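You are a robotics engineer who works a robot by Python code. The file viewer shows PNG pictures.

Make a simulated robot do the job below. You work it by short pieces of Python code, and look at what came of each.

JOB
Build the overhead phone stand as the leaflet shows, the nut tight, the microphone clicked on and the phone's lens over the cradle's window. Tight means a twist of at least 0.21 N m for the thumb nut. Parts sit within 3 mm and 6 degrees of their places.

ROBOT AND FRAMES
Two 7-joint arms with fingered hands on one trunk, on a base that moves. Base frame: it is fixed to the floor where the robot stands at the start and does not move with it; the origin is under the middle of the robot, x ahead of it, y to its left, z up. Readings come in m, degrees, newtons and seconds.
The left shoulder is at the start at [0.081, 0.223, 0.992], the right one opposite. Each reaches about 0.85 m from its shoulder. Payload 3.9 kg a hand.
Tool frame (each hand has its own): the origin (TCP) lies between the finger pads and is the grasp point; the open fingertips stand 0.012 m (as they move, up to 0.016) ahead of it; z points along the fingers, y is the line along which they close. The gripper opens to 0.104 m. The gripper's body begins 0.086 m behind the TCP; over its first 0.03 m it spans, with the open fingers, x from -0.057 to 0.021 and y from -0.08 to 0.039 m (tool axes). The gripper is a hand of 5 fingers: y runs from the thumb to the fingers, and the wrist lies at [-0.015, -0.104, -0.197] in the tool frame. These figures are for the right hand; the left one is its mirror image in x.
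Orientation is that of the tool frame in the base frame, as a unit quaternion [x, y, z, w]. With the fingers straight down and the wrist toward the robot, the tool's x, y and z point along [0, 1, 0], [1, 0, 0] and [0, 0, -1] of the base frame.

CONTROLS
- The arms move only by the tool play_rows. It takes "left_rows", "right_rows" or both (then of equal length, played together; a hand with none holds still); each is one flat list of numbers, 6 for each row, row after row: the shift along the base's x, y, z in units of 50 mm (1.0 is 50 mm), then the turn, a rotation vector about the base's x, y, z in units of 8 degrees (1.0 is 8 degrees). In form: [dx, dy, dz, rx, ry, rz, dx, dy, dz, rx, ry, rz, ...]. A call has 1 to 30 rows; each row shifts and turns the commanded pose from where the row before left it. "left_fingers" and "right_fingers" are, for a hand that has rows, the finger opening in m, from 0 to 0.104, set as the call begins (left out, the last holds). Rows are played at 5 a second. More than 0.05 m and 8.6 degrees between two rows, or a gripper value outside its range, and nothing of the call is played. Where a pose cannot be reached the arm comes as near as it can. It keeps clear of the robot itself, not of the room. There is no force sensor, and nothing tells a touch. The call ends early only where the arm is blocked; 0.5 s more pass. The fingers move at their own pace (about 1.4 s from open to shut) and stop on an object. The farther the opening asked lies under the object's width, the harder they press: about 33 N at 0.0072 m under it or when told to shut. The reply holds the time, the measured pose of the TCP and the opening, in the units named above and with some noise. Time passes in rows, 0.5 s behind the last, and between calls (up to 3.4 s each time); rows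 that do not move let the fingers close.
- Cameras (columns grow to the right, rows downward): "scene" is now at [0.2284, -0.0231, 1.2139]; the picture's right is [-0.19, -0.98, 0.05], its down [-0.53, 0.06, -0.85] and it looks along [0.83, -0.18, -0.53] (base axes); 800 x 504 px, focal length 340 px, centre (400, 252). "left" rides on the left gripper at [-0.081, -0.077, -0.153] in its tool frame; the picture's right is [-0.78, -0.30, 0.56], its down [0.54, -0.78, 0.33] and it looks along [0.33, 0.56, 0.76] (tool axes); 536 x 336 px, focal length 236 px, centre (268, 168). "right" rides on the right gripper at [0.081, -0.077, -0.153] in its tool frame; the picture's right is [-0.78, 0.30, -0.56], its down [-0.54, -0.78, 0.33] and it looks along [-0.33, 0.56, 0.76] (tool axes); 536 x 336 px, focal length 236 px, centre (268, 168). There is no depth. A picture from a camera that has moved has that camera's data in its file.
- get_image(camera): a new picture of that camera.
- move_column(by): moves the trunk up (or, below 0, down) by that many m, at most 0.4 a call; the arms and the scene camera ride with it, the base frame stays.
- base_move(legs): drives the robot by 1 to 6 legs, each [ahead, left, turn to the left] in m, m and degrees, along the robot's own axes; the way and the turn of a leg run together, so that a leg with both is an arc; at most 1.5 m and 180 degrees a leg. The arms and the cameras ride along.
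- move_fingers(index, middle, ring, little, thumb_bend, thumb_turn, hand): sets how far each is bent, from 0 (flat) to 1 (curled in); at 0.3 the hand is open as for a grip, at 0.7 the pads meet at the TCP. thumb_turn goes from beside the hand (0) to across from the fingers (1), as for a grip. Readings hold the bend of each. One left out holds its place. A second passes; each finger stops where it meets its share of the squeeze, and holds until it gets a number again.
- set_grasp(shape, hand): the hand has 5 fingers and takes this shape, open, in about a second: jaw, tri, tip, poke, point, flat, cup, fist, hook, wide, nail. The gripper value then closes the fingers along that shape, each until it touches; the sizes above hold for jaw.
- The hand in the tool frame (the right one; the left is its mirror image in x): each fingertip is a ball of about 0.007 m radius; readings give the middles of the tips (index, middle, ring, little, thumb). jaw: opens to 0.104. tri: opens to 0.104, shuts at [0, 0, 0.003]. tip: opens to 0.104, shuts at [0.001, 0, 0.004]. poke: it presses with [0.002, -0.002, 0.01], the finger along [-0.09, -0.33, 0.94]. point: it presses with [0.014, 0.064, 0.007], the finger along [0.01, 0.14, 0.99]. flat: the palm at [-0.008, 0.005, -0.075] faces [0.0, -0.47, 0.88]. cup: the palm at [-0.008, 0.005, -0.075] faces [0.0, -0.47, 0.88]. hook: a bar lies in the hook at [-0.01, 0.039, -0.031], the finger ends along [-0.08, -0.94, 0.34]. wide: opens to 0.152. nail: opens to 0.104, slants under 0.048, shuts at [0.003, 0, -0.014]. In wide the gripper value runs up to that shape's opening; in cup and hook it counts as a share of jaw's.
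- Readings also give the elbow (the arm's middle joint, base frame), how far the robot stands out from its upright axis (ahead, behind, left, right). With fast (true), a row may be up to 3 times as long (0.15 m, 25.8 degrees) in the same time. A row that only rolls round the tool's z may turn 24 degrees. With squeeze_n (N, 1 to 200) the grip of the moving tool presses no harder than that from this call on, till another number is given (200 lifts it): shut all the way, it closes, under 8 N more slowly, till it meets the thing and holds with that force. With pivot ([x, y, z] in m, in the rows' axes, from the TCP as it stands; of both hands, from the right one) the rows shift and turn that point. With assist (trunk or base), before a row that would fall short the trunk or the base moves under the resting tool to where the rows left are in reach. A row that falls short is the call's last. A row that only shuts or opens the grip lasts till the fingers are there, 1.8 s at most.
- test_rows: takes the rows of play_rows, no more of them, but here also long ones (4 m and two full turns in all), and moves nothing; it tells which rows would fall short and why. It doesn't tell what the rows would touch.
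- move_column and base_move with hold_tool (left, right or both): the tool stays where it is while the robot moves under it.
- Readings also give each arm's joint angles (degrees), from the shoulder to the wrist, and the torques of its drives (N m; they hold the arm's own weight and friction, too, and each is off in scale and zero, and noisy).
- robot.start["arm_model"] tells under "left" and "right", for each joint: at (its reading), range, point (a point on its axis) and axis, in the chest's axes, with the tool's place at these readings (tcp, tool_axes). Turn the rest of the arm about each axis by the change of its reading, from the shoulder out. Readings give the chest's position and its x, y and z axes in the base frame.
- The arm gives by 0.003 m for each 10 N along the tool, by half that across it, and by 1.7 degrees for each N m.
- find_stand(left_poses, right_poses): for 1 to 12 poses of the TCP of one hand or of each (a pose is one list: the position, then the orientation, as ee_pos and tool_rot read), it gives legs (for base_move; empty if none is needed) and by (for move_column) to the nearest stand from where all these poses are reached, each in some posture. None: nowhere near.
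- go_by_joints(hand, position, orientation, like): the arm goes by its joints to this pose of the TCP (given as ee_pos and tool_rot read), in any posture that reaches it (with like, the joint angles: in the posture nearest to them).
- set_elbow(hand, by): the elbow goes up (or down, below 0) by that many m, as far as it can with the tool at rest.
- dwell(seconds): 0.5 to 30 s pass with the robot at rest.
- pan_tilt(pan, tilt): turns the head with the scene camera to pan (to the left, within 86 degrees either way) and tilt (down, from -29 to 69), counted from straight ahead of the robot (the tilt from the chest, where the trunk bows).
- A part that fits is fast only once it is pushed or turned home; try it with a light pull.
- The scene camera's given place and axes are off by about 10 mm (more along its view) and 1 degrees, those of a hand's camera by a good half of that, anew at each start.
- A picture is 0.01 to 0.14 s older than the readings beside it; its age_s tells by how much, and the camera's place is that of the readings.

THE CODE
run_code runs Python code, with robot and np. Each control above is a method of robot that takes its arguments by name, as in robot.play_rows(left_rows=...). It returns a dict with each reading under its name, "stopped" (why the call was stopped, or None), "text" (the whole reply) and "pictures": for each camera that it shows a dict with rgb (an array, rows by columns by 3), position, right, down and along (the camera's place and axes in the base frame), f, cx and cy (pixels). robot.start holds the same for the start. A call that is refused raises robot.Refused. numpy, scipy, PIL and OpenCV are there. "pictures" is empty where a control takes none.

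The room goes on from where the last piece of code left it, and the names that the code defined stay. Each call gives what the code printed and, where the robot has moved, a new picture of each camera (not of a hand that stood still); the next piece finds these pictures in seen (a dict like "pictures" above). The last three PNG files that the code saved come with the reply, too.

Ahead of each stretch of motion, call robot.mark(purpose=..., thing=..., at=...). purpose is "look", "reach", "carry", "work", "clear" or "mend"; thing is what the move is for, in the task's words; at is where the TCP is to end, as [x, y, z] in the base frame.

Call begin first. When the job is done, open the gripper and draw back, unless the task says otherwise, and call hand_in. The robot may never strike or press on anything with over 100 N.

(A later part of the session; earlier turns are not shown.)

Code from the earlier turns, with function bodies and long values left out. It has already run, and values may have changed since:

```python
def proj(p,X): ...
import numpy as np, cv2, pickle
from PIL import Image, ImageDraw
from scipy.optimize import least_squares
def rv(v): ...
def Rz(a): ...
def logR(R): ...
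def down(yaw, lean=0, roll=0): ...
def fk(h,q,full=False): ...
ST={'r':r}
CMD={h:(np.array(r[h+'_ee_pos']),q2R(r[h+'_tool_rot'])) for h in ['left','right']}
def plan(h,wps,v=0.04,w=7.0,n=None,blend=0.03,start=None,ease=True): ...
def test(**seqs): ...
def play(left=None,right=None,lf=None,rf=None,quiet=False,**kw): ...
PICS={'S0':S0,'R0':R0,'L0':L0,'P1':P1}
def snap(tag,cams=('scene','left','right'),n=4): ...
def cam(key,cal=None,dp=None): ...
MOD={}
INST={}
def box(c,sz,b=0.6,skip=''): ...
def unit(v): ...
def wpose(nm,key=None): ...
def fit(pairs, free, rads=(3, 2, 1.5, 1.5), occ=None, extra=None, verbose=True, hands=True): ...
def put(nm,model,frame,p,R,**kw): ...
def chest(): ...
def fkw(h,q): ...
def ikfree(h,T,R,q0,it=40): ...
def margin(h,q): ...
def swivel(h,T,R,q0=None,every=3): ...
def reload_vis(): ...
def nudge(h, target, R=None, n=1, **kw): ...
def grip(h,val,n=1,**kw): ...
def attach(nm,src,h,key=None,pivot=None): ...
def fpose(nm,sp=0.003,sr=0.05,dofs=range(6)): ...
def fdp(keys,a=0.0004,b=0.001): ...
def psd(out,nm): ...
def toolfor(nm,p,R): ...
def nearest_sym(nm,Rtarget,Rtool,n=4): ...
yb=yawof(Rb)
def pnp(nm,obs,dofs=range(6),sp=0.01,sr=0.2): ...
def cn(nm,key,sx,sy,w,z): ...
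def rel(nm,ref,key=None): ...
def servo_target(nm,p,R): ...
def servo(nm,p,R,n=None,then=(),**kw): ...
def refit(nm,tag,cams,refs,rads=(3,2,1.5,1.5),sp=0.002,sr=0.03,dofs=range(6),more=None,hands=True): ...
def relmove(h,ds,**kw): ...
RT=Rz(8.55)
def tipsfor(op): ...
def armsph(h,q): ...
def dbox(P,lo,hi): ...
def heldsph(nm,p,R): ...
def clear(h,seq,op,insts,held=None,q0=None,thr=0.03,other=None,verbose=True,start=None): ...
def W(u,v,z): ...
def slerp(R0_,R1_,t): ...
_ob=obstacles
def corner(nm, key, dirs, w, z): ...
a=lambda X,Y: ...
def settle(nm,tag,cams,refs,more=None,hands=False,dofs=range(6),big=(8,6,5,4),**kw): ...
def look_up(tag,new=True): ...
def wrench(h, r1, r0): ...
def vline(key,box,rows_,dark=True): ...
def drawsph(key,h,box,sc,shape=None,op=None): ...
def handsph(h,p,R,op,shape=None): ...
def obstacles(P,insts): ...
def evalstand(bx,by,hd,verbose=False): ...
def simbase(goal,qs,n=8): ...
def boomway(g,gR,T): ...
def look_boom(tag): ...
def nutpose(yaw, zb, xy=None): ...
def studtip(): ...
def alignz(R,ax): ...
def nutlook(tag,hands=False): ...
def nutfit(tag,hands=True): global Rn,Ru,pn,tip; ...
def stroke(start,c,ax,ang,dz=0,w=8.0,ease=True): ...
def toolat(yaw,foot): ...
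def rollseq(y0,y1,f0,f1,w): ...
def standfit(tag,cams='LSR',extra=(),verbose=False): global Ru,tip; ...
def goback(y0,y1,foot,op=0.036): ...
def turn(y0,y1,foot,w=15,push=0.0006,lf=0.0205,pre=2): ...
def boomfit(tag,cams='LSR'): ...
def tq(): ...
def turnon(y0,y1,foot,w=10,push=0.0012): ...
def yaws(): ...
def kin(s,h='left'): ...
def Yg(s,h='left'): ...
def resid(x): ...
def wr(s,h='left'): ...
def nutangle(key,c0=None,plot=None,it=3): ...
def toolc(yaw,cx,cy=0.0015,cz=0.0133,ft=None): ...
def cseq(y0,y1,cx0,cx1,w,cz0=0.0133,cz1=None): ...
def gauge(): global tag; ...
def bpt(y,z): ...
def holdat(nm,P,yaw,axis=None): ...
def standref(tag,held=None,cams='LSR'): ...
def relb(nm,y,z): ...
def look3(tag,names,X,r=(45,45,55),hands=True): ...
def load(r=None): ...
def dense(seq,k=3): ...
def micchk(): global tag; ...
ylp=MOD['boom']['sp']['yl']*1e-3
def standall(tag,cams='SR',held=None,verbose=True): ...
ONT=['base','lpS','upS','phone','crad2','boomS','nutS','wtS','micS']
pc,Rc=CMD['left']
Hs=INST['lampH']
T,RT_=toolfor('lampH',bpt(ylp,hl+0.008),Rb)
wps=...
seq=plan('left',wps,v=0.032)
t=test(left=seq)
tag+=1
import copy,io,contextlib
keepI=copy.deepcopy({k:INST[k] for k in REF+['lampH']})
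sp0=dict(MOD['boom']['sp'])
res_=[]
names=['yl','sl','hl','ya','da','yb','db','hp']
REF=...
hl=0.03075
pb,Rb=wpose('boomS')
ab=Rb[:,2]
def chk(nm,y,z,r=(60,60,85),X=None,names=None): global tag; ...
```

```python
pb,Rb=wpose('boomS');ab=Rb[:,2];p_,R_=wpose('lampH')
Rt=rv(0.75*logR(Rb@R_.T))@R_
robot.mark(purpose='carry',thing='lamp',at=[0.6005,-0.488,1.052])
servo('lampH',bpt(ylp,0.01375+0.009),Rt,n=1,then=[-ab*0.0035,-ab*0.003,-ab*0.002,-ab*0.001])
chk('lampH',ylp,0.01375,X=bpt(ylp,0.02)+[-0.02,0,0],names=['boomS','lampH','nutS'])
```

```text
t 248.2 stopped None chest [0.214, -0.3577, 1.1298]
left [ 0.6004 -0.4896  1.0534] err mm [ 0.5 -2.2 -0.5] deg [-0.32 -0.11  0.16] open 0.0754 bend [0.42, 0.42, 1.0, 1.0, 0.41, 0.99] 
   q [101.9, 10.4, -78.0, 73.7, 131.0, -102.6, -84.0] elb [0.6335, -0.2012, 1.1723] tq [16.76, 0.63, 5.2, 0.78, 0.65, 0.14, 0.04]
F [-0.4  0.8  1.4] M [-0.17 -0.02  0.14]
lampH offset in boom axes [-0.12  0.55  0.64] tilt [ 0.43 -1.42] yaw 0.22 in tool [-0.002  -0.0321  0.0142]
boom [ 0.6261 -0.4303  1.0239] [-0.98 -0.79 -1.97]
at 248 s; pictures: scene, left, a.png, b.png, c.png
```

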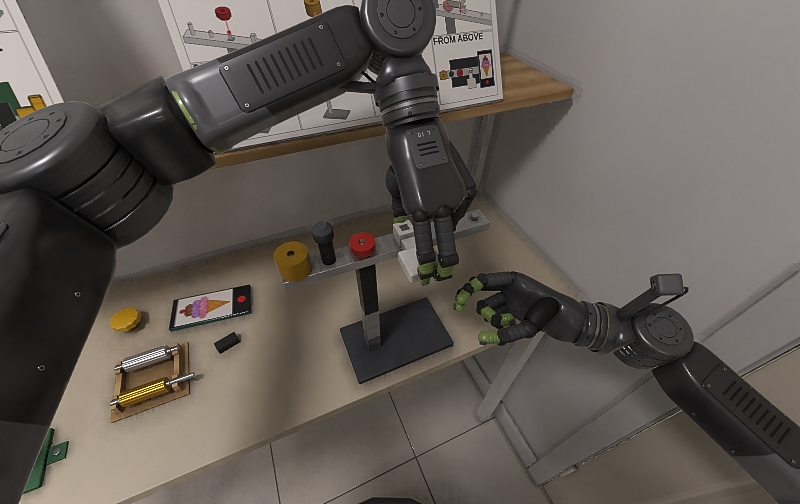

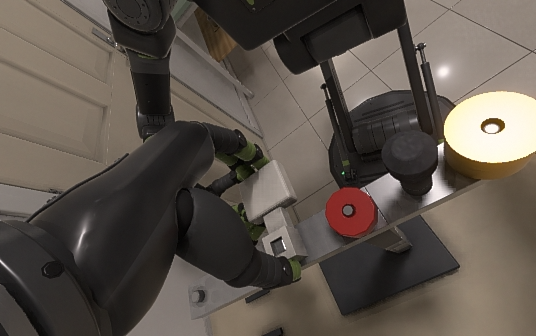

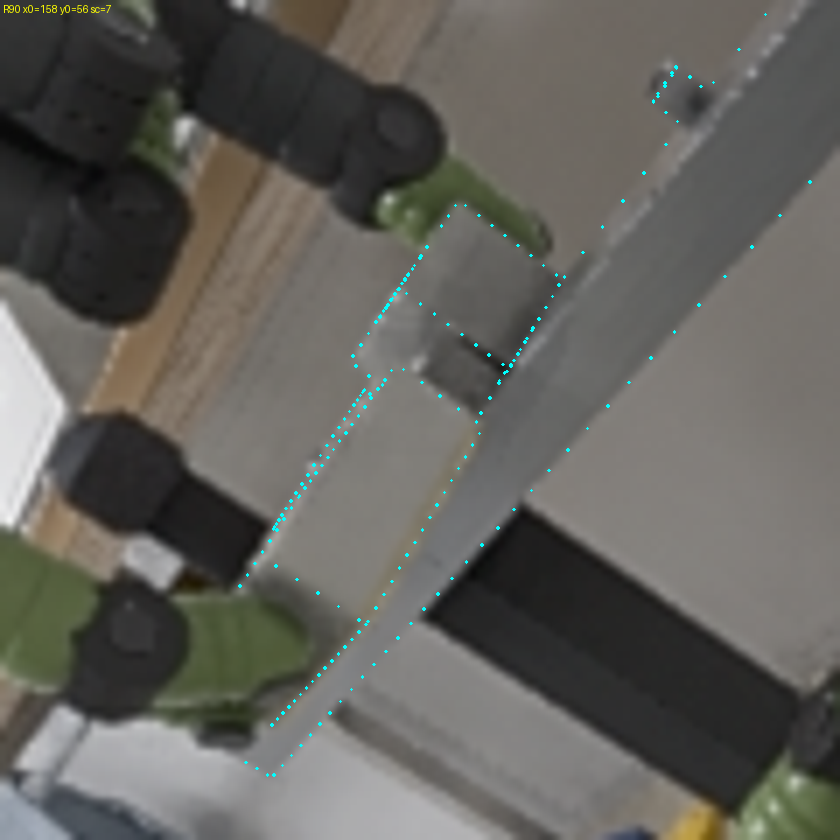

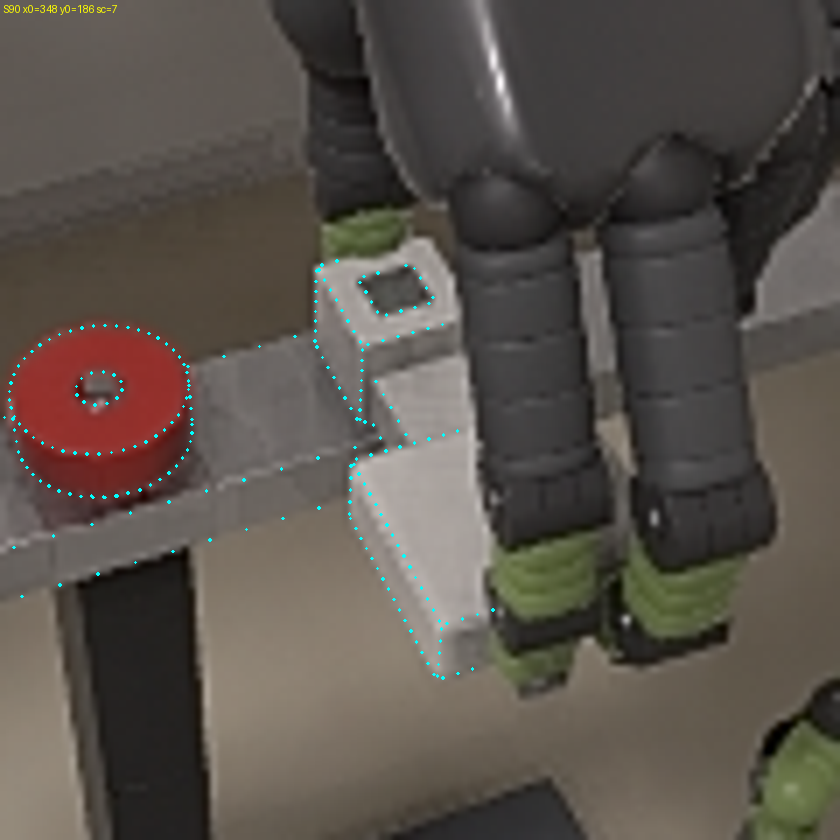

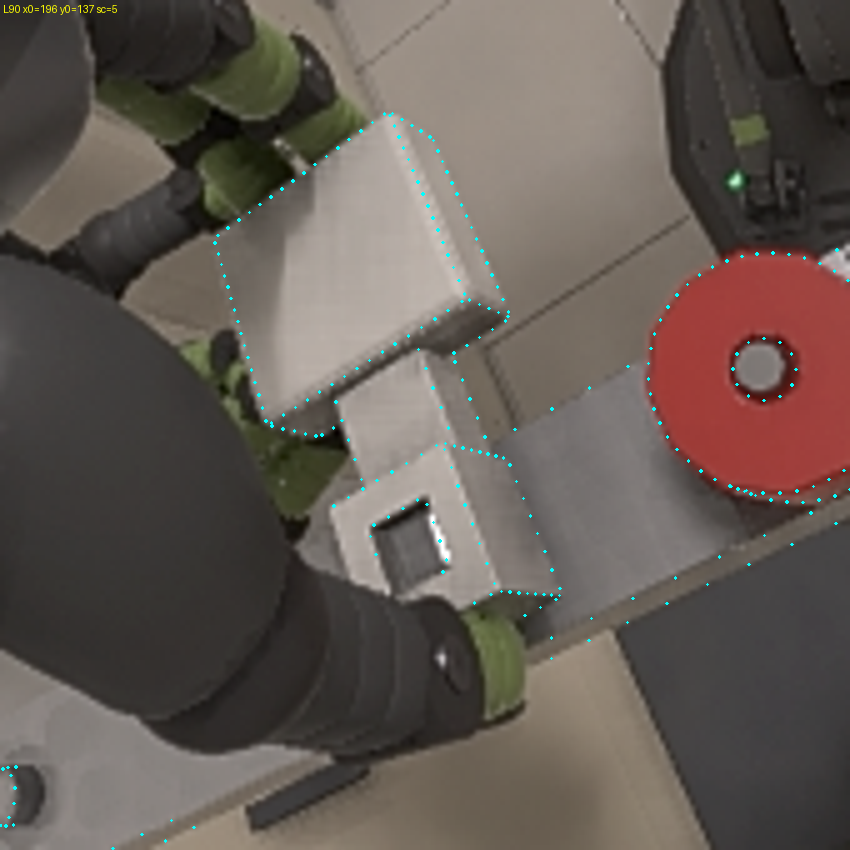

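```python
pb,Rb=wpose('boomS');p_,R_=wpose('lampH');put('lampS','lamp','boomS',Rb.T@(p_-pb),Rb.T@R_);INST['lampS']['pivot']=np.array([0,0,0.008])
from PIL import ImageDraw
def gridimg(key,box,sc,name,z=0.7807):
    im=Image.fromarray(PICS[key]['rgb']).crop(box).resize(((box[2]-box[0])*sc,(box[3]-box[1])*sc),Image.BICUBIC);d=ImageDraw.Draw(im);K=cam(key)
    for u in np.arange(0.5,0.91,0.05):
        for v in np.arange(-0.5,0.31,0.05):
            x,y=proj(K,W(u,v,z));x=(x-box[0]+0.5)*sc;y=(y-box[1]+0.5)*sc
            if 0<x<im.size[0] and 0<y<im.size[1]:
                d.ellipse([x-2,y-2,x+2,y+2],fill='cyan')
                if round(u*100)%10==0 and round(v*100)%10==0:d.text((x+3,y+2),'%.1f,%.1f'%(u,v),fill='yellow')
    im.save(name)
gridimg('S79',(0,230,330,504),4,'a.png');gridimg('S2',(200,150,700,420),3,'b.png')
print(MOD['crad']['sp'],wpose('crad2'),MOD['phone']['sp'],wpose('phone'));print(MOD['green']['sp'],wpose('green'))
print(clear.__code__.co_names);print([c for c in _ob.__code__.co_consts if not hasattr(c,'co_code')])
```

```text
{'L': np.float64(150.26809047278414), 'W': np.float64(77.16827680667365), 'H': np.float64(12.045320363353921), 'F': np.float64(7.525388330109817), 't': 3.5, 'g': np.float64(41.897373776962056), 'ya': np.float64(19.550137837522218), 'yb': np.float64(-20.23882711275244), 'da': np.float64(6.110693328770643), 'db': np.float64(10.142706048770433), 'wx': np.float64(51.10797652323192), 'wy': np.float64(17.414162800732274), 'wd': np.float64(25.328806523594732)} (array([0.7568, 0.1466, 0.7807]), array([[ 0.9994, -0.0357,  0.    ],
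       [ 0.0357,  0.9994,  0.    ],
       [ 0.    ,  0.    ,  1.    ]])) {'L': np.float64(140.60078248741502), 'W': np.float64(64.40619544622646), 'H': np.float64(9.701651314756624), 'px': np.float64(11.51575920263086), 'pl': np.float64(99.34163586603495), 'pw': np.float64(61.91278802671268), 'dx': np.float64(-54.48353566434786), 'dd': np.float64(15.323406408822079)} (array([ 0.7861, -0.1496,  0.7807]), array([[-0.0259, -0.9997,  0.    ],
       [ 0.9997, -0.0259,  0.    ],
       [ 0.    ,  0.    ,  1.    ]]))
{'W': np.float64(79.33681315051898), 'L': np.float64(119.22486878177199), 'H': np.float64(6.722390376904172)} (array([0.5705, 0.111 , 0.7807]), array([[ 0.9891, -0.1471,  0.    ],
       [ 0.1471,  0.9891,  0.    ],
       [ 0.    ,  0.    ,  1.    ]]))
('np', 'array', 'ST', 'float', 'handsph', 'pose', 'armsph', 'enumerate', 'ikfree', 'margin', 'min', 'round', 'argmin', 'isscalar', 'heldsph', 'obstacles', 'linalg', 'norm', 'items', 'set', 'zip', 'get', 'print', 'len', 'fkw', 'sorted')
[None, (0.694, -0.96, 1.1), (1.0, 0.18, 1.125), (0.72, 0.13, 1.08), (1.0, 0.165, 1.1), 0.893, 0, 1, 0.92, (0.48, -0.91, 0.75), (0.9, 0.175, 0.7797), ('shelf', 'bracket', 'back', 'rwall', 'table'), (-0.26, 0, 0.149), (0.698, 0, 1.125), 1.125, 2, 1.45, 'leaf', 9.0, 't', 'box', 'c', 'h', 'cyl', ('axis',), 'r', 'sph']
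at 248 s; pictures: a.png, b.png
```

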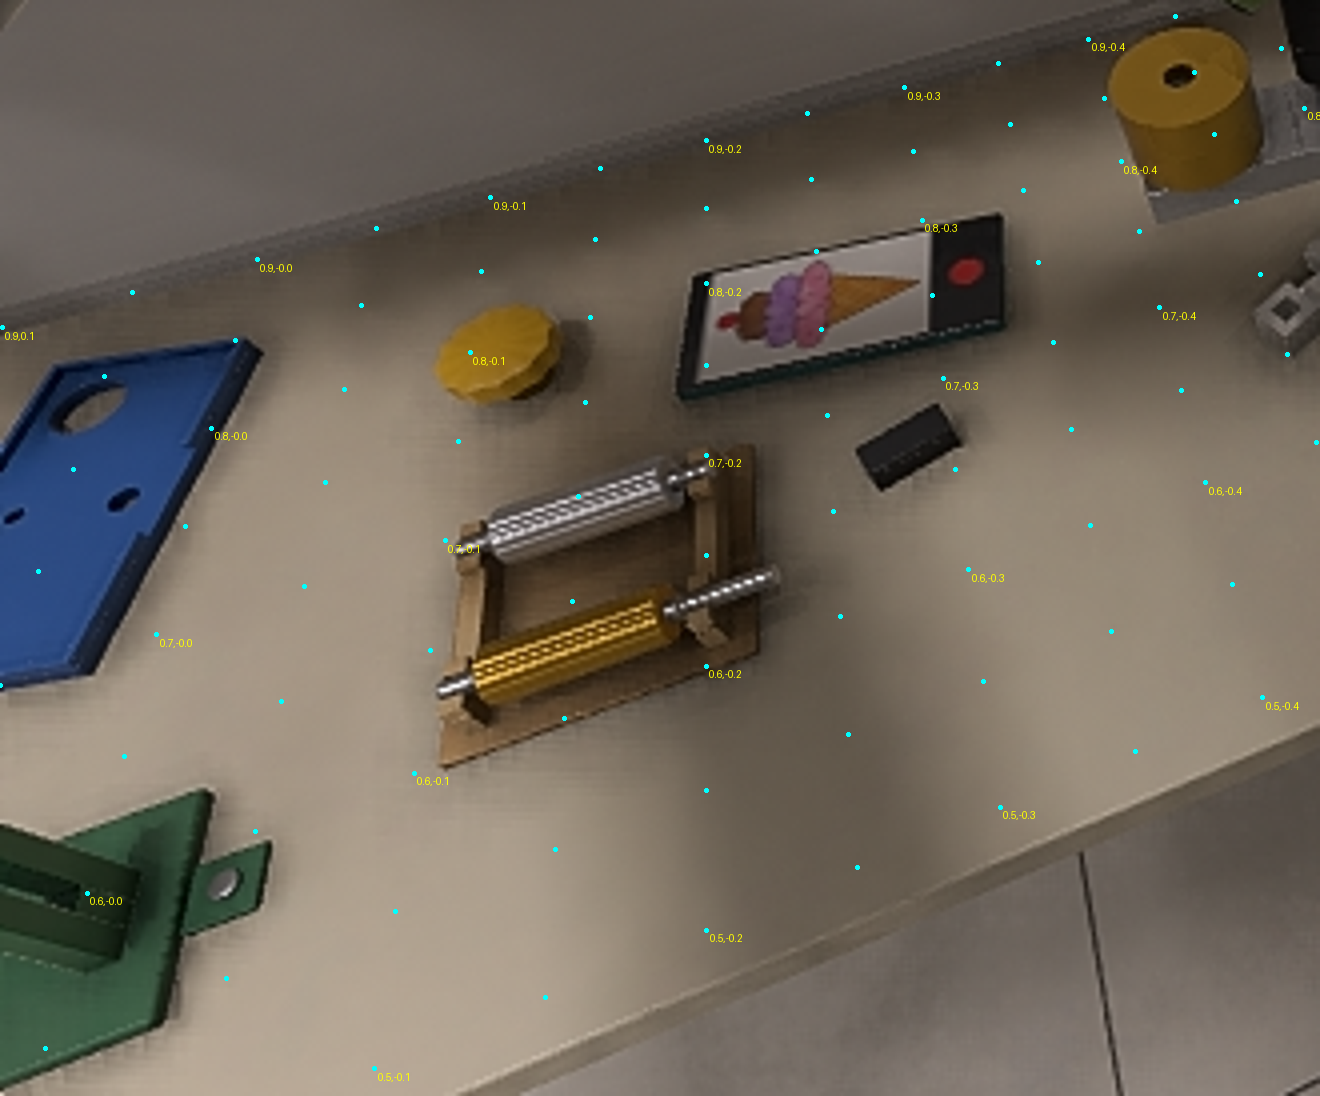

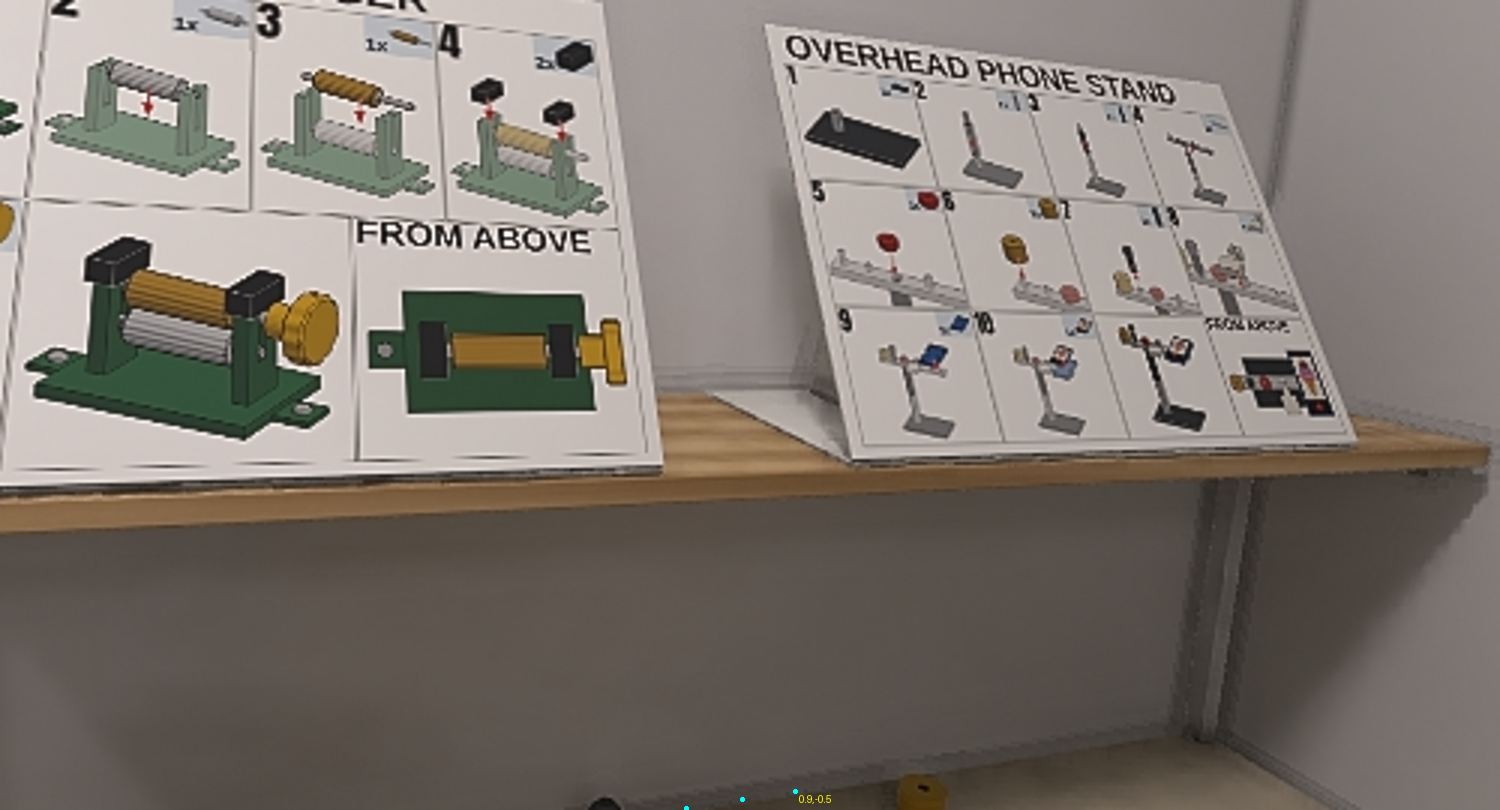

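```python
best=[]
for k in PICS:
    K=cam(k);x,y=proj(K,W(0.75,0.12,0.78));x2,y2=proj(K,W(0.6,-0.2,0.78));h,w=PICS[k]['rgb'].shape[:2]
    dpt=(W(0.75,0.12,0.78)-np.array(PICS[k]['position']))@np.array(PICS[k]['along'])
    if dpt>0 and 20<x<w-20 and 20<y<h-20:best.append((k,round(x),round(y),round(float(dpt),2)))
print(best)
```

```text
[('S0', 193, 318, 0.59), ('L0', 240, 193, 0.65), ('L2', 204, 164, 0.51), ('S6', 48, 241, 0.48), ('S7', 134, 310, 0.64), ('S8', 134, 310, 0.64), ('S9', 134, 310, 0.64), ('S11', 134, 310, 0.64), ('R11', 220, 219, 0.83), ('S12', 134, 310, 0.64), ('R12', 219, 223, 0.83), ('S13', 134, 310, 0.64), ('R13', 213, 221, 0.82), ('S14', 134, 310, 0.64), ('R14', 206, 217, 0.81), ('S15', 134, 310, 0.64), ('R15', 203, 231, 0.88), ('S16', 134, 310, 0.64), ('S17', 134, 310, 0.64), ('S18', 134, 310, 0.64), ('S19', 133, 311, 0.64), ('R19', 203, 231, 0.88), ('S20', 133, 311, 0.64), ('R20', 203, 231, 0.88), ('S21', 133, 311, 0.64), ('R21', 203, 231, 0.88), ('S22', 133, 311, 0.64), ('R22', 203, 231, 0.88), ('S23', 134, 311, 0.64), ('R23', 203, 230, 0.88), ('S24', 133, 310, 0.64), ('R24', 203, 230, 0.88), ('S25', 133, 311, 0.64), ('R25', 203, 230, 0.88), ('S26', 133, 311, 0.64), ('R26', 203, 230, 0.88), ('S27', 134, 311, 0.64), ('R27', 203, 230, 0.88), ('S28', 133, 311, 0.64), ('R28', 203, 230, 0.88), ('S29', 133, 311, 0.64), ('R29', 203, 230, 0.88), ('R30', 203, 231, 0.88), ('L33', 91, 293, 0.46), ('R33', 203, 231, 0.88), ('L34', 131, 287, 0.73), ('R34', 203, 231, 0.88), ('L35', 128, 281, 0.73), ('R35', 203, 231, 0.88), ('L36', 134, 276, 0.74), ('R36', 203, 231, 0.88), ('L37', 131, 276, 0.73), ('R37', 203, 231, 0.88), ('L38', 146, 276, 0.77), ('R38', 228, 222, 0.85), ('R42', 228, 222, 0.85), ('L43', 159, 195, 0.81), ('R43', 227, 222, 0.85), ('L44', 169, 199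, 0.83), ('R44', 228, 222, 0.85), ('L45', 167, 199, 0.82), ('R45', 227, 222, 0.85), ('L46', 166, 199, 0.82), ('R46', 228, 222, 0.85), ('L47', 166, 199, 0.82), ('R47', 228, 222, 0.85), ('R48', 228, 221, 0.85), ('L49', 160, 194, 0.81), ('R49', 229, 221, 0.85), ('R50', 228, 221, 0.85), ('L51', 198, 119, 0.84), ('R51', 229, 221, 0.85), ('R52', 228, 222, 0.85), ('L53', 198, 120, 0.84), ('R53', 229, 221, 0.85), ('R54', 228, 221, 0.85), ('L55', 197, 119, 0.84), ('R55', 229, 221, 0.85), ('R56', 228, 221, 0.85), ('L57', 190, 132, 0.84), ('R57', 229, 221, 0.85), ('R58', 228, 221, 0.85), ('L59', 189, 133, 0.84), ('R59', 229, 221, 0.85), ('R60', 228, 222, 0.85), ('R61', 229, 222, 0.85), ('R62', 229, 222, 0.85), ('R63', 228, 222, 0.85), ('R64', 229, 220, 0.85), ('R65', 229, 221, 0.85), ('R66', 228, 222, 0.85), ('R67', 228, 222, 0.85), ('R68', 228, 222, 0.85), ('R69', 228, 222, 0.85), ('R70', 228, 221, 0.85), ('R71', 228, 222, 0.85), ('R73', 228, 222, 0.85), ('R74', 228, 221, 0.85), ('R75', 228, 221, 0.85), ('R76', 228, 221, 0.85), ('R79', 228, 221, 0.85), ('R80', 228, 221, 0.85), ('R81', 228, 221, 0.85), ('R82', 228, 221, 0.85), ('R83', 228, 221, 0.85), ('R84', 229, 221, 0.85), ('R85', 229, 202, 0.99), ('R86', 229, 202, 0.99), ('R88', 230, 202, 0.99), ('R89', 230, 202, 0.99), ('R90', 229, 202, 0.99)]
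at 248 s; pictures: none, as the robot has not moved
```

```python
gridimg('S7',(40,220,400,460),4,'a.png');gridimg('R42',(180,170,300,300),9,'b.png')
```

```text
at 248 s; pictures: a.png, b.png
```

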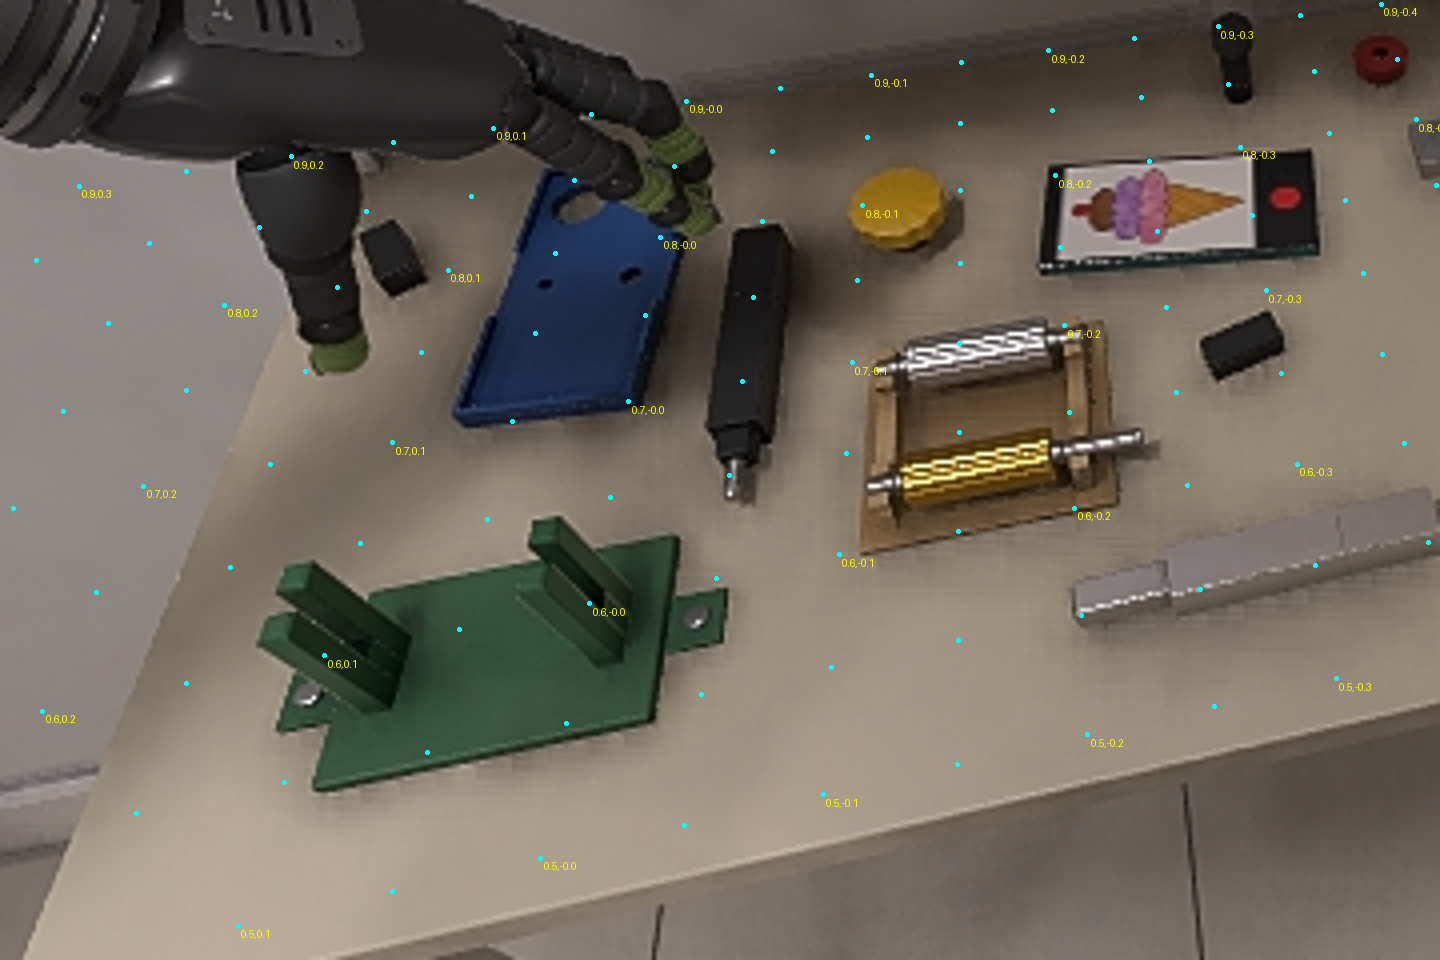

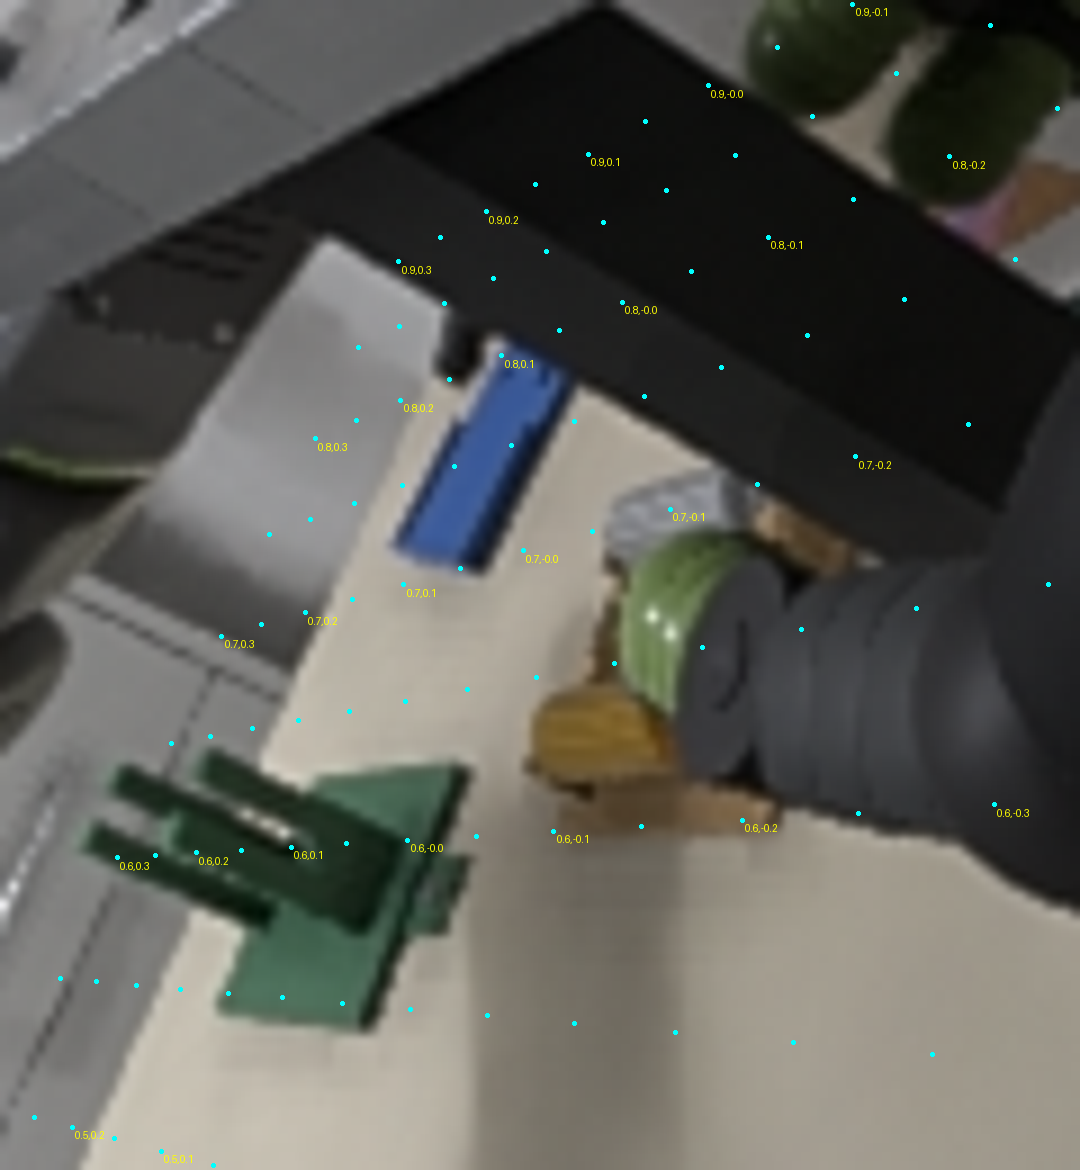

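```python
def tri2(obs):
    A=np.zeros((3,3));b=np.zeros(3)
    for key,(x,y) in obs:
        K=cam(key)
        X=least_squares(lambda X:np.array(proj(K,np.r_[X,0.78]))-[x,y],[0.7,0.0]).x;X2=least_squares(lambda X:np.array(proj(K,np.r_[X,0.85]))-[x,y],X).x
        p=np.r_[X,0.78];d=unit(np.r_[X2,0.85]-p);M=np.eye(3)-np.outer(d,d);A+=M;b+=M@p
    return np.linalg.solve(A,b)
s7=lambda x,y:('S7',(40+x/4-0.5,220+y/4-0.5));s79=lambda x,y:('S79',(x/4-0.5,230+y/4-0.5));r42=lambda x,y:('R42',(180+x/9-0.5,170+y/9-0.5))
for nm,o in [('knob top',[s7(896,203),s79(495,348)]),('gold axle left',[s7(868,486),s79(437,690)]),('gold axle right',[s7(1141,435),s79(778,574)]),('silver axle left',[s7(878,370),s79(457,547)]),('green post top',[s7(545,524),r42(207,765)]),('green post2',[s7(297,573),r42(120,780)]),('cap top',[s7(1240,335),s79(902,435)])]:
    print(nm,(tri2(o)@RT).round(3))
```

```text
knob top [ 0.777 -0.124  0.804]
gold axle left [ 0.617 -0.117  0.803]
gold axle right [ 0.62  -0.233  0.797]
silver axle left [ 0.676 -0.12   0.806]
green post top [ 0.593 -0.017  0.857]
green post2 [0.592 0.067 0.857]
cap top [ 0.667 -0.284  0.794]
at 248 s; pictures: none, as the robot has not moved
```

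```python
def addbox(nm,u0,u1,v0,v1,z1):
    MOD[nm]={'sp':{'a':(u1-u0)*1e3,'b':(v1-v0)*1e3,'h':(z1-0.7807)*1e3},'fn':lambda s:[box([0,0,s['h']/2],[s['a'],s['b'],s['h']])]}
    put(nm,nm,'table',W((u0+u1)/2,(v0+v1)/2,0),RT.copy())
print(box([0,0,5],[10,20,10]))
addbox('knob',0.753,0.801,-0.148,-0.10,0.805);addbox('tray',0.598,0.695,-0.236,-0.11,0.816);addbox('gposts',0.565,0.60,-0.025,0.075,0.858);addbox('cap1',0.652,0.682,-0.303,-0.265,0.796);addbox('cap2',0.785,0.825,0.115,0.145,0.796)
KIT=['knob','tray','gposts','cap1','cap2']
REF=['base','lpS','upS','boomS','nutS','wtS','micS','lampS'];ONT=REF+['phone','crad2']+KIT
pcr,Rcr=wpose('crad2');ycr=np.degrees(np.arctan2(Rcr[1,0],Rcr[0,0]));Rg=down(ycr-90);Pg=pcr+Rcr@[0.034,0,0.0125];print(Pg@RT)
pc,Rc=CMD['left']
E3=W(0.61,-0.13,0.86)
seq1=[(pc,Rc)]*2+plan('left',[(pc+[0,0,0.035],Rc),(W(0.51,-0.55,1.135),down(-160)),(W(0.51,-0.34,1.135),down(-115)),(W(0.565,-0.19,1.0),down(-92)),(E3,Rg)],v=0.04,w=8)
q1=clear('left',dense(seq1,2),0.092,ONT);test(left=seq1)
seq2=plan('left',[(W(0.66,-0.10,0.834),Rg),(W(0.75,-0.02,0.826),Rg),(Pg+[0,0,0.025],Rg),(Pg,Rg)],v=0.035,start=(E3,Rg))
q2=clear('left',dense(seq2,2),0.092,ONT,q0=q1)
test(left=seq1+seq2)
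```

```text
{'t': 'box', 'c': array([0.   , 0.   , 0.005]), 'h': array([0.005, 0.01 , 0.005]), 'b': 0.0006, 'skip': ''}
[0.804  0.0286 0.7932]
left 40 rows; joint margin (np.float64(10.0), np.int64(6), 3) end q [  92.  101. -101.  110.  123.  -64.  -76.] elb [0.36 0.17 1.13] 
   {'lampS/ttip': '1@0', 'boomS/ttip': '5@0', 'shelf/wrist': '7@36', 'lampS/tip': '9@0', 'lampS/fing': '14@0', 'shelf/fore': '16@36', 'leaf/wrist': '17@34', 'lampS/thumb': '25@0', 'leaf/fore': '27@34', 'micS/ttip': '28@10', 'boomS/thumb': '29@0'}
21 rows: every row is in reach
left fingertips at the last pose, as now bent (base frame): [[0.616, -0.083, 0.854], [0.633, -0.083, 0.854], [0.648, -0.034, 0.925], [0.66, -0.033, 0.929], [0.621, 0.007, 0.856]]
left 18 rows; joint margin (np.float64(-36.0), np.int64(5), 17) end q [  86.   56. -165.   17.  200.  -93. -133.] elb [0.56 0.06 1.08] 
   {'shelf/fore': '-2@11', 'table/ttip': '1@17', 'table/tip': '2@17', 'tray/tip': '2@6', 'shelf/wrist': '5@0', 'bracket/wrist': '6@13', 'crad2/ttip': '6@17', 'crad2/tip': '7@17', 'bracket/fore': '9@11', 'back/wrist': '12@16', 'crad2/fing': '13@17', 'table/fing': '17@17', 'tray/fing': '17@6', 'knob/tip': '20@9', 'leaf/fore': '22@11', 'cap2/ttip': '24@17', 'leaf/wrist': '29@0', 'knob/fing': '30@9'}
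31 rows: left hand would fall short: row 29, 30 (row 29: the arm is stretched; short by 0.017 m and 0.0 degrees; the last pose is in reach with the trunk moved by -0.05 m; with assist the robot looks for a place from which the rows are in reach)
left fingertips at the last pose, as now bent (base frame): [[0.784, 0.102, 0.788], [0.801, 0.103, 0.788], [0.816, 0.151, 0.858], [0.828, 0.153, 0.862], [0.79, 0.193, 0.789]]
at 248 s; pictures: scene
```

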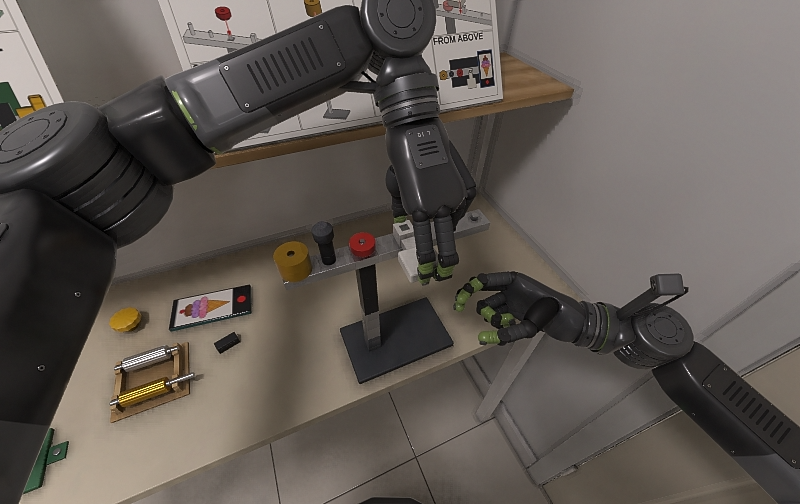

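```python
print(down(-88,0,9)@[0.015,-0.104,-0.197],down(-88,0,0)@[0.015,-0.104,-0.197])
r_true=ST['r']
def fake(dz):
    r=dict(r_true);r['chest position']=list(np.array(r_true['chest position'])+[0,0,dz]);ST['r']=r
pb,Rb=wpose('boomS')
for dz,roll in [(0,9),(0,-9),(-0.06,0),(-0.06,6),(-0.06,-6)]:
    fake(dz);Rg=down(ycr-90,0,roll);Pg=pcr+Rcr@[0.032,0,0.0125]
    print('dz',dz,'roll',roll,'pick');swivel('left',Pg,Rg,every=5)
    Rt=Rb@Rcr.T@Rg;T=bpt(-0.1385,0.0138)+Rb@Rcr.T@(Pg-pcr)
    print('  place');swivel('left',T+[0,0,0.01],Rt,every=5)
ST['r']=r_true
```

```text
[-0.0196  0.1034  0.1969] [0.0114 0.1045 0.197 ]
dz 0 roll 9 pick
   [  87.   48.  139.   24. -100.  -94. -147.] m 8.0 j 3 elb [0.58 0.04 1.09]
   [  82.   45.  120.   24.  -77.  -99. -147.] m 16.0 j 6 elb [0.58 0.03 1.07]
   [  76.   44.  102.   24.  -55. -103. -145.] m 12.0 j 6 elb [0.58 0.02 1.05]
   [  70.   44.   84.   24.  -32. -107. -141.] m 8.0 j 6 elb [0.57 0.02 1.04]
   [  64.   45.   66.   24.   -9. -108. -136.] m 7.0 j 6 elb [0.56 0.03 1.02]
   [  59.   47.   49.   24.   14. -108. -131.] m 7.0 j 6 elb [0.55 0.04 1.01]
   [  55.   50.   30.   24.   37. -106. -127.] m 9.0 j 6 elb [0.54 0.05 1.01]
   [  52.   54.   11.   24.   59. -103. -124.] m 12.0 j 6 elb [0.53 0.07 1.02]
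   [  52.   59.   -9.   24.   80.  -98. -122.] m 17.0 j 6 elb [0.52 0.08 1.02]
   [  55.   62.  -31.   24.   99.  -94. -122.] m 21.0 j 6 elb [0.52 0.09 1.04]
   [  60.   65.  -54.   24.  117.  -90. -123.] m 22.0 j 4 elb [0.52 0.09 1.05]
   [  68.   66.  -78.   24.  134.  -87. -125.] m 22.0 j 4 elb [0.52 0.09 1.06]
   [  76.   66. -101.   24.  150.  -85. -128.] m 14.0 j 5 elb [0.53 0.09 1.08]
  place
   [ 145.    4. -134.   91.  152.  -26.  -23.] m 12.0 j 5 elb [ 0.53 -0.2   1.37]
   [ 138.    9. -125.   91.  130.  -32.   -8.] m 22.0 j 3 elb [ 0.56 -0.18  1.34]
   [ 128.   15. -111.   91.  111.  -42.    2.] m 36.0 j 3 elb [ 0.59 -0.16  1.3 ]
   [115.  17. -94.  91.  96. -55.   7.] m 40.0 j 2 elb [ 0.62 -0.16  1.24]
   [101.  16. -75.  91.  83. -70.   7.] m 39.0 j 2 elb [ 0.64 -0.17  1.17]
   [ 88.  11. -58.  91.  70. -84.   3.] m 31.0 j 6 elb [ 0.64 -0.2   1.1 ]
   [ 78.   1. -42.  91.  56. -98.  -4.] m 17.0 j 6 elb [ 0.62 -0.24  1.05]
   [  70.  -10.  -27.   91.   40. -109.  -14.] m 6.0 j 6 elb [ 0.58 -0.3   1.01]
dz 0 roll -9 pick
no ik 0.06630184583033234
  place
   [ 131.   11. -122.   79.  153.  -43.  -24.] m 11.0 j 5 elb [ 0.58 -0.18  1.31]
   [ 121.   15. -108.   79.  133.  -50.  -12.] m 31.0 j 5 elb [ 0.61 -0.16  1.27]
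   [110.  17. -91.  79. 115. -59.  -4.] m 40.0 j 2 elb [ 0.63 -0.16  1.21]
   [ 98.  15. -72.  80.  99. -71.   0.] m 38.0 j 2 elb [ 0.64 -0.17  1.16]
   [ 87.  10. -54.  80.  84. -84.   0.] m 31.0 j 6 elb [ 0.63 -0.2   1.1 ]
   [ 78.   1. -37.  80.  68. -98.  -3.] m 17.0 j 6 elb [ 0.62 -0.25  1.05]
   [  72.  -10.  -21.   80.   51. -110.  -10.] m 5.0 j 6 elb [ 0.59 -0.3   1.02]
dz -0.06 roll 0 pick
no ik 0.013894436853139321
  place
   [ 140.    9. -124.   80.  153.  -44.  -22.] m 11.0 j 5 elb [ 0.55 -0.18  1.29]
   [ 131.   13. -110.   80.  133.  -51.  -11.] m 31.0 j 5 elb [ 0.58 -0.17  1.26]
   [120.  16. -93.  80. 115. -60.  -3.] m 39.0 j 2 elb [ 0.61 -0.16  1.21]
   [108.  14. -74.  80.  99. -73.   1.] m 37.0 j 2 elb [ 0.63 -0.18  1.15]
   [ 97.   9. -56.  80.  84. -86.   2.] m 29.0 j 6 elb [ 0.63 -0.21  1.09]
   [ 87.   1. -39.  80.  68. -99.  -2.] m 16.0 j 6 elb [ 0.62 -0.25  1.04]
   [  81.  -10.  -23.   80.   51. -111.   -9.] m 4.0 j 6 elb [ 0.6  -0.3   1.01]
dz -0.06 roll 6 pick
   [  99.   49.  139.   27. -112.  -97. -142.] m 8.0 j 3 elb [0.58 0.04 1.07]
   [  93.   45.  120.   27.  -90. -103. -143.] m 12.0 j 6 elb [0.59 0.03 1.05]
   [  87.   43.  103.   27.  -67. -108. -142.] m 7.0 j 6 elb [0.59 0.02 1.03]
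   [  80.   43.   85.   27.  -44. -112. -139.] m 3.0 j 6 elb [0.59 0.02 1.01]
   [  74.   44.   68.   27.  -21. -115. -134.] m -0.0 j 6 elb [0.58 0.02 0.99]
   [  63.   50.   34.   27.   26. -115. -123.] m 0.0 j 6 elb [0.56 0.05 0.98]
   [  60.   54.   16.   27.   48. -112. -119.] m 3.0 j 6 elb [0.54 0.06 0.98]
   [  59.   59.   -4.   27.   69. -108. -116.] m 7.0 j 6 elb [0.53 0.08 0.98]
   [  61.   63.  -25.   27.   89. -103. -115.] m 12.0 j 6 elb [0.52 0.09 1.  ]
   [  67.   66.  -48.   27.  107.  -98. -116.] m 17.0 j 6 elb [0.52 0.1  1.01]
   [  75.   68.  -72.   27.  123.  -95. -117.] m 20.0 j 6 elb [0.52 0.1  1.03]
   [  84.   69.  -96.   27.  138.  -92. -120.] m 23.0 j 6 elb [0.52 0.1  1.04]
   [  93.   68. -120.   27.  153.  -90. -123.] m 11.0 j 5 elb [0.53 0.1  1.05]
  place
   [ 144.    8. -127.   83.  150.  -39.  -21.] m 14.0 j 5 elb [ 0.53 -0.18  1.31]
   [ 135.   13. -113.   83.  130.  -46.   -9.] m 34.0 j 3 elb [ 0.57 -0.17  1.27]
   [124.  16. -97.  83. 112. -57.  -1.] m 39.0 j 2 elb [ 0.6  -0.16  1.22]
   [112.  15. -79.  83.  97. -69.   3.] m 38.0 j 2 elb [ 0.62 -0.17  1.17]
   [ 99.  11. -61.  83.  82. -83.   3.] m 32.0 j 6 elb [ 0.63 -0.2   1.11]
   [ 89.   3. -44.  83.  67. -97.  -1.] m 18.0 j 6 elb [ 0.63 -0.24  1.05]
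   [  81.   -8.  -28.   83.   51. -109.   -9.] m 6.0 j 6 elb [ 0.6  -0.29  1.01]
dz -0.06 roll -6 pick
no ik 0.037159100267679344
  place
   [  80.  -13.  -18.   76.   50. -113.   -9.] m 2.0 j 6 elb [ 0.59 -0.31  1.01]
   [  86.   -2.  -34.   76.   68. -102.   -2.] m 13.0 j 6 elb [ 0.62 -0.26  1.03]
   [ 94.   7. -52.  76.  85. -89.   1.] m 26.0 j 6 elb [ 0.63 -0.22  1.08]
   [105.  13. -70.  76. 101. -76.   0.] m 36.0 j 2 elb [ 0.63 -0.18  1.13]
   [116.  15. -88.  76. 117. -64.  -4.] m 38.0 j 2 elb [ 0.62 -0.17  1.19]
   [ 127.   14. -106.   76.  135.  -55.  -12.] m 29.0 j 5 elb [ 0.59 -0.17  1.24]
   [ 136.   10. -121.   76.  155.  -49.  -23.] m 9.0 j 5 elb [ 0.56 -0.18  1.28]
at 248 s; pictures: none, as the robot has not moved
```

```python
def lowq(p,R,z,q0):
    q=np.array(q0,float);q,_,_=ikfree('left',p,R,q)
    for i in range(400):
        t,Rm,pts,axs=fk('left',q,True);J=np.vstack([np.cross(axs,t-pts).T,np.array(axs).T]);n=np.linalg.svd(J)[2][-1]
        e=fkw('left',q)[2][3][2]
        if abs(e-z)<0.002:break
        e2=fkw('left',q+n*0.5)[2][3][2]
        q,_,_=ikfree('left',p,R,q+n*np.sign((z-e)*(e2-e))*1.0)
    return q
Rg=down(ycr-90,0,10);Pg=pcr+Rcr@[0.033,0,0.0133]
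E3=W(0.62,-0.14,0.865);R3=down(-80,0,10)
seq1=[(pc,Rc)]*2+plan('left',[(pc+[0,0,0.035],Rc),(W(0.51,-0.55,1.135),down(-160)),(W(0.51,-0.34,1.135),down(-115,0,4)),(W(0.57,-0.2,1.0),down(-88,0,8)),(E3,R3)],v=0.04,w=8)
q1=clear('left',dense(seq1,2),0.092,ONT);test(left=seq1)
seq2=plan('left',[(W(0.68,-0.10,0.842),down(-84,0,10)),(W(0.76,-0.01,0.828),Rg),(Pg+[0,0,0.025],Rg),(Pg,Rg)],v=0.035,start=(E3,R3))
for z in [None,1.06,1.02,0.99]:
    q0=q1 if z is None else lowq(E3,R3,z,q1);print(z,q0.round(),margin('left',q0).min().round());q2=clear('left',dense(seq2,2),0.092,ONT,q0=q0)
```

```text
left 40 rows; joint margin (np.float64(10.0), np.int64(6), 3) end q [  94.  106. -102.  119.  114.  -51.  -68.] elb [0.33 0.18 1.12] 
   {'lampS/ttip': '1@0', 'boomS/ttip': '5@0', 'lampS/tip': '9@0', 'lampS/fing': '14@0', 'lampS/thumb': '25@0', 'micS/ttip': '28@10', 'boomS/thumb': '29@0'}
21 rows: every row is in reach
left fingertips at the last pose, as now bent (base frame): [[0.634, -0.092, 0.858], [0.65, -0.089, 0.861], [0.646, -0.041, 0.933], [0.657, -0.038, 0.939], [0.627, -0.002, 0.861]]
None [  94.  106. -102.  119.  114.  -51.  -68.] 25.0
left 18 rows; joint margin (np.float64(8.0), np.int64(5), 17) end q [  79.   67. -110.   26.  156.  -83. -129.] elb [0.52 0.1  1.08] 
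   {'bracket/fore': '-1@13', 'table/tip': '1@17', 'shelf/fore': '2@11', 'table/ttip': '2@17', 'bracket/wrist': '3@12', 'shelf/wrist': '5@4', 'crad2/ttip': '6@17', 'crad2/tip': '7@17', 'tray/tip': '8@6', 'crad2/fing': '12@17', 'table/fing': '16@17', 'tray/fing': '22@6', 'knob/tip': '22@8', 'cap2/ttip': '24@17', 'leaf/fore': '27@13'}
1.06 [ 127.  111. -126.  119.  105.  -63.  -63.] 21.0
left 18 rows; joint margin (np.float64(-14.0), np.int64(5), 17) end q [  89.   64. -141.   26.  178.  -82. -135.] elb [0.54 0.09 1.1 ] 
   {'shelf/fore': '-9@13', 'bracket/fore': '-5@13', 'table/tip': '1@17', 'table/ttip': '2@17', 'bracket/wrist': '3@12', 'shelf/wrist': '5@4', 'crad2/ttip': '6@17', 'crad2/tip': '7@17', 'tray/tip': '8@6', 'crad2/fing': '12@17', 'leaf/fore': '15@13', 'table/fing': '16@17', 'tray/fing': '22@6', 'knob/tip': '22@8', 'cap2/ttip': '24@17'}
1.02 [ 141.  116. -134.  119.  100.  -71.  -61.] 13.0
left 18 rows; joint margin (np.float64(-28.0), np.int64(3), 9) end q [  91.   63. -151.   26.  187.  -82. -137.] elb [0.54 0.08 1.1 ] 
   {'shelf/fore': '-14@13', 'bracket/fore': '-5@13', 'table/tip': '1@17', 'table/ttip': '2@17', 'bracket/wrist': '3@12', 'shelf/wrist': '5@4', 'crad2/ttip': '6@17', 'crad2/tip': '7@17', 'tray/tip': '8@6', 'leaf/fore': '10@13', 'crad2/fing': '12@17', 'table/fing': '16@17', 'tray/fing': '22@6', 'knob/tip': '22@8', 'cap2/ttip': '24@17'}
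0.99 [ 150.  121. -138.  119.   96.  -77.  -61.] 9.0
left 18 rows; joint margin (np.float64(-61.0), np.int64(1), 17) end q [ 231.  119. -201.   26.   92.  -95. -121.] elb [0.51 0.09 1.03] 
   {'table/tip': '1@17', 'table/ttip': '2@17', 'bracket/wrist': '3@12', 'shelf/wrist': '5@4', 'crad2/ttip': '6@17', 'crad2/tip': '7@17', 'tray/tip': '8@6', 'crad2/fing': '12@17', 'bracket/fore': '12@12', 'shelf/fore': '15@4', 'table/fing': '16@17', 'tray/fing': '22@6', 'knob/tip': '22@8', 'cap2/ttip': '24@17'}
at 248 s; pictures: scene
```

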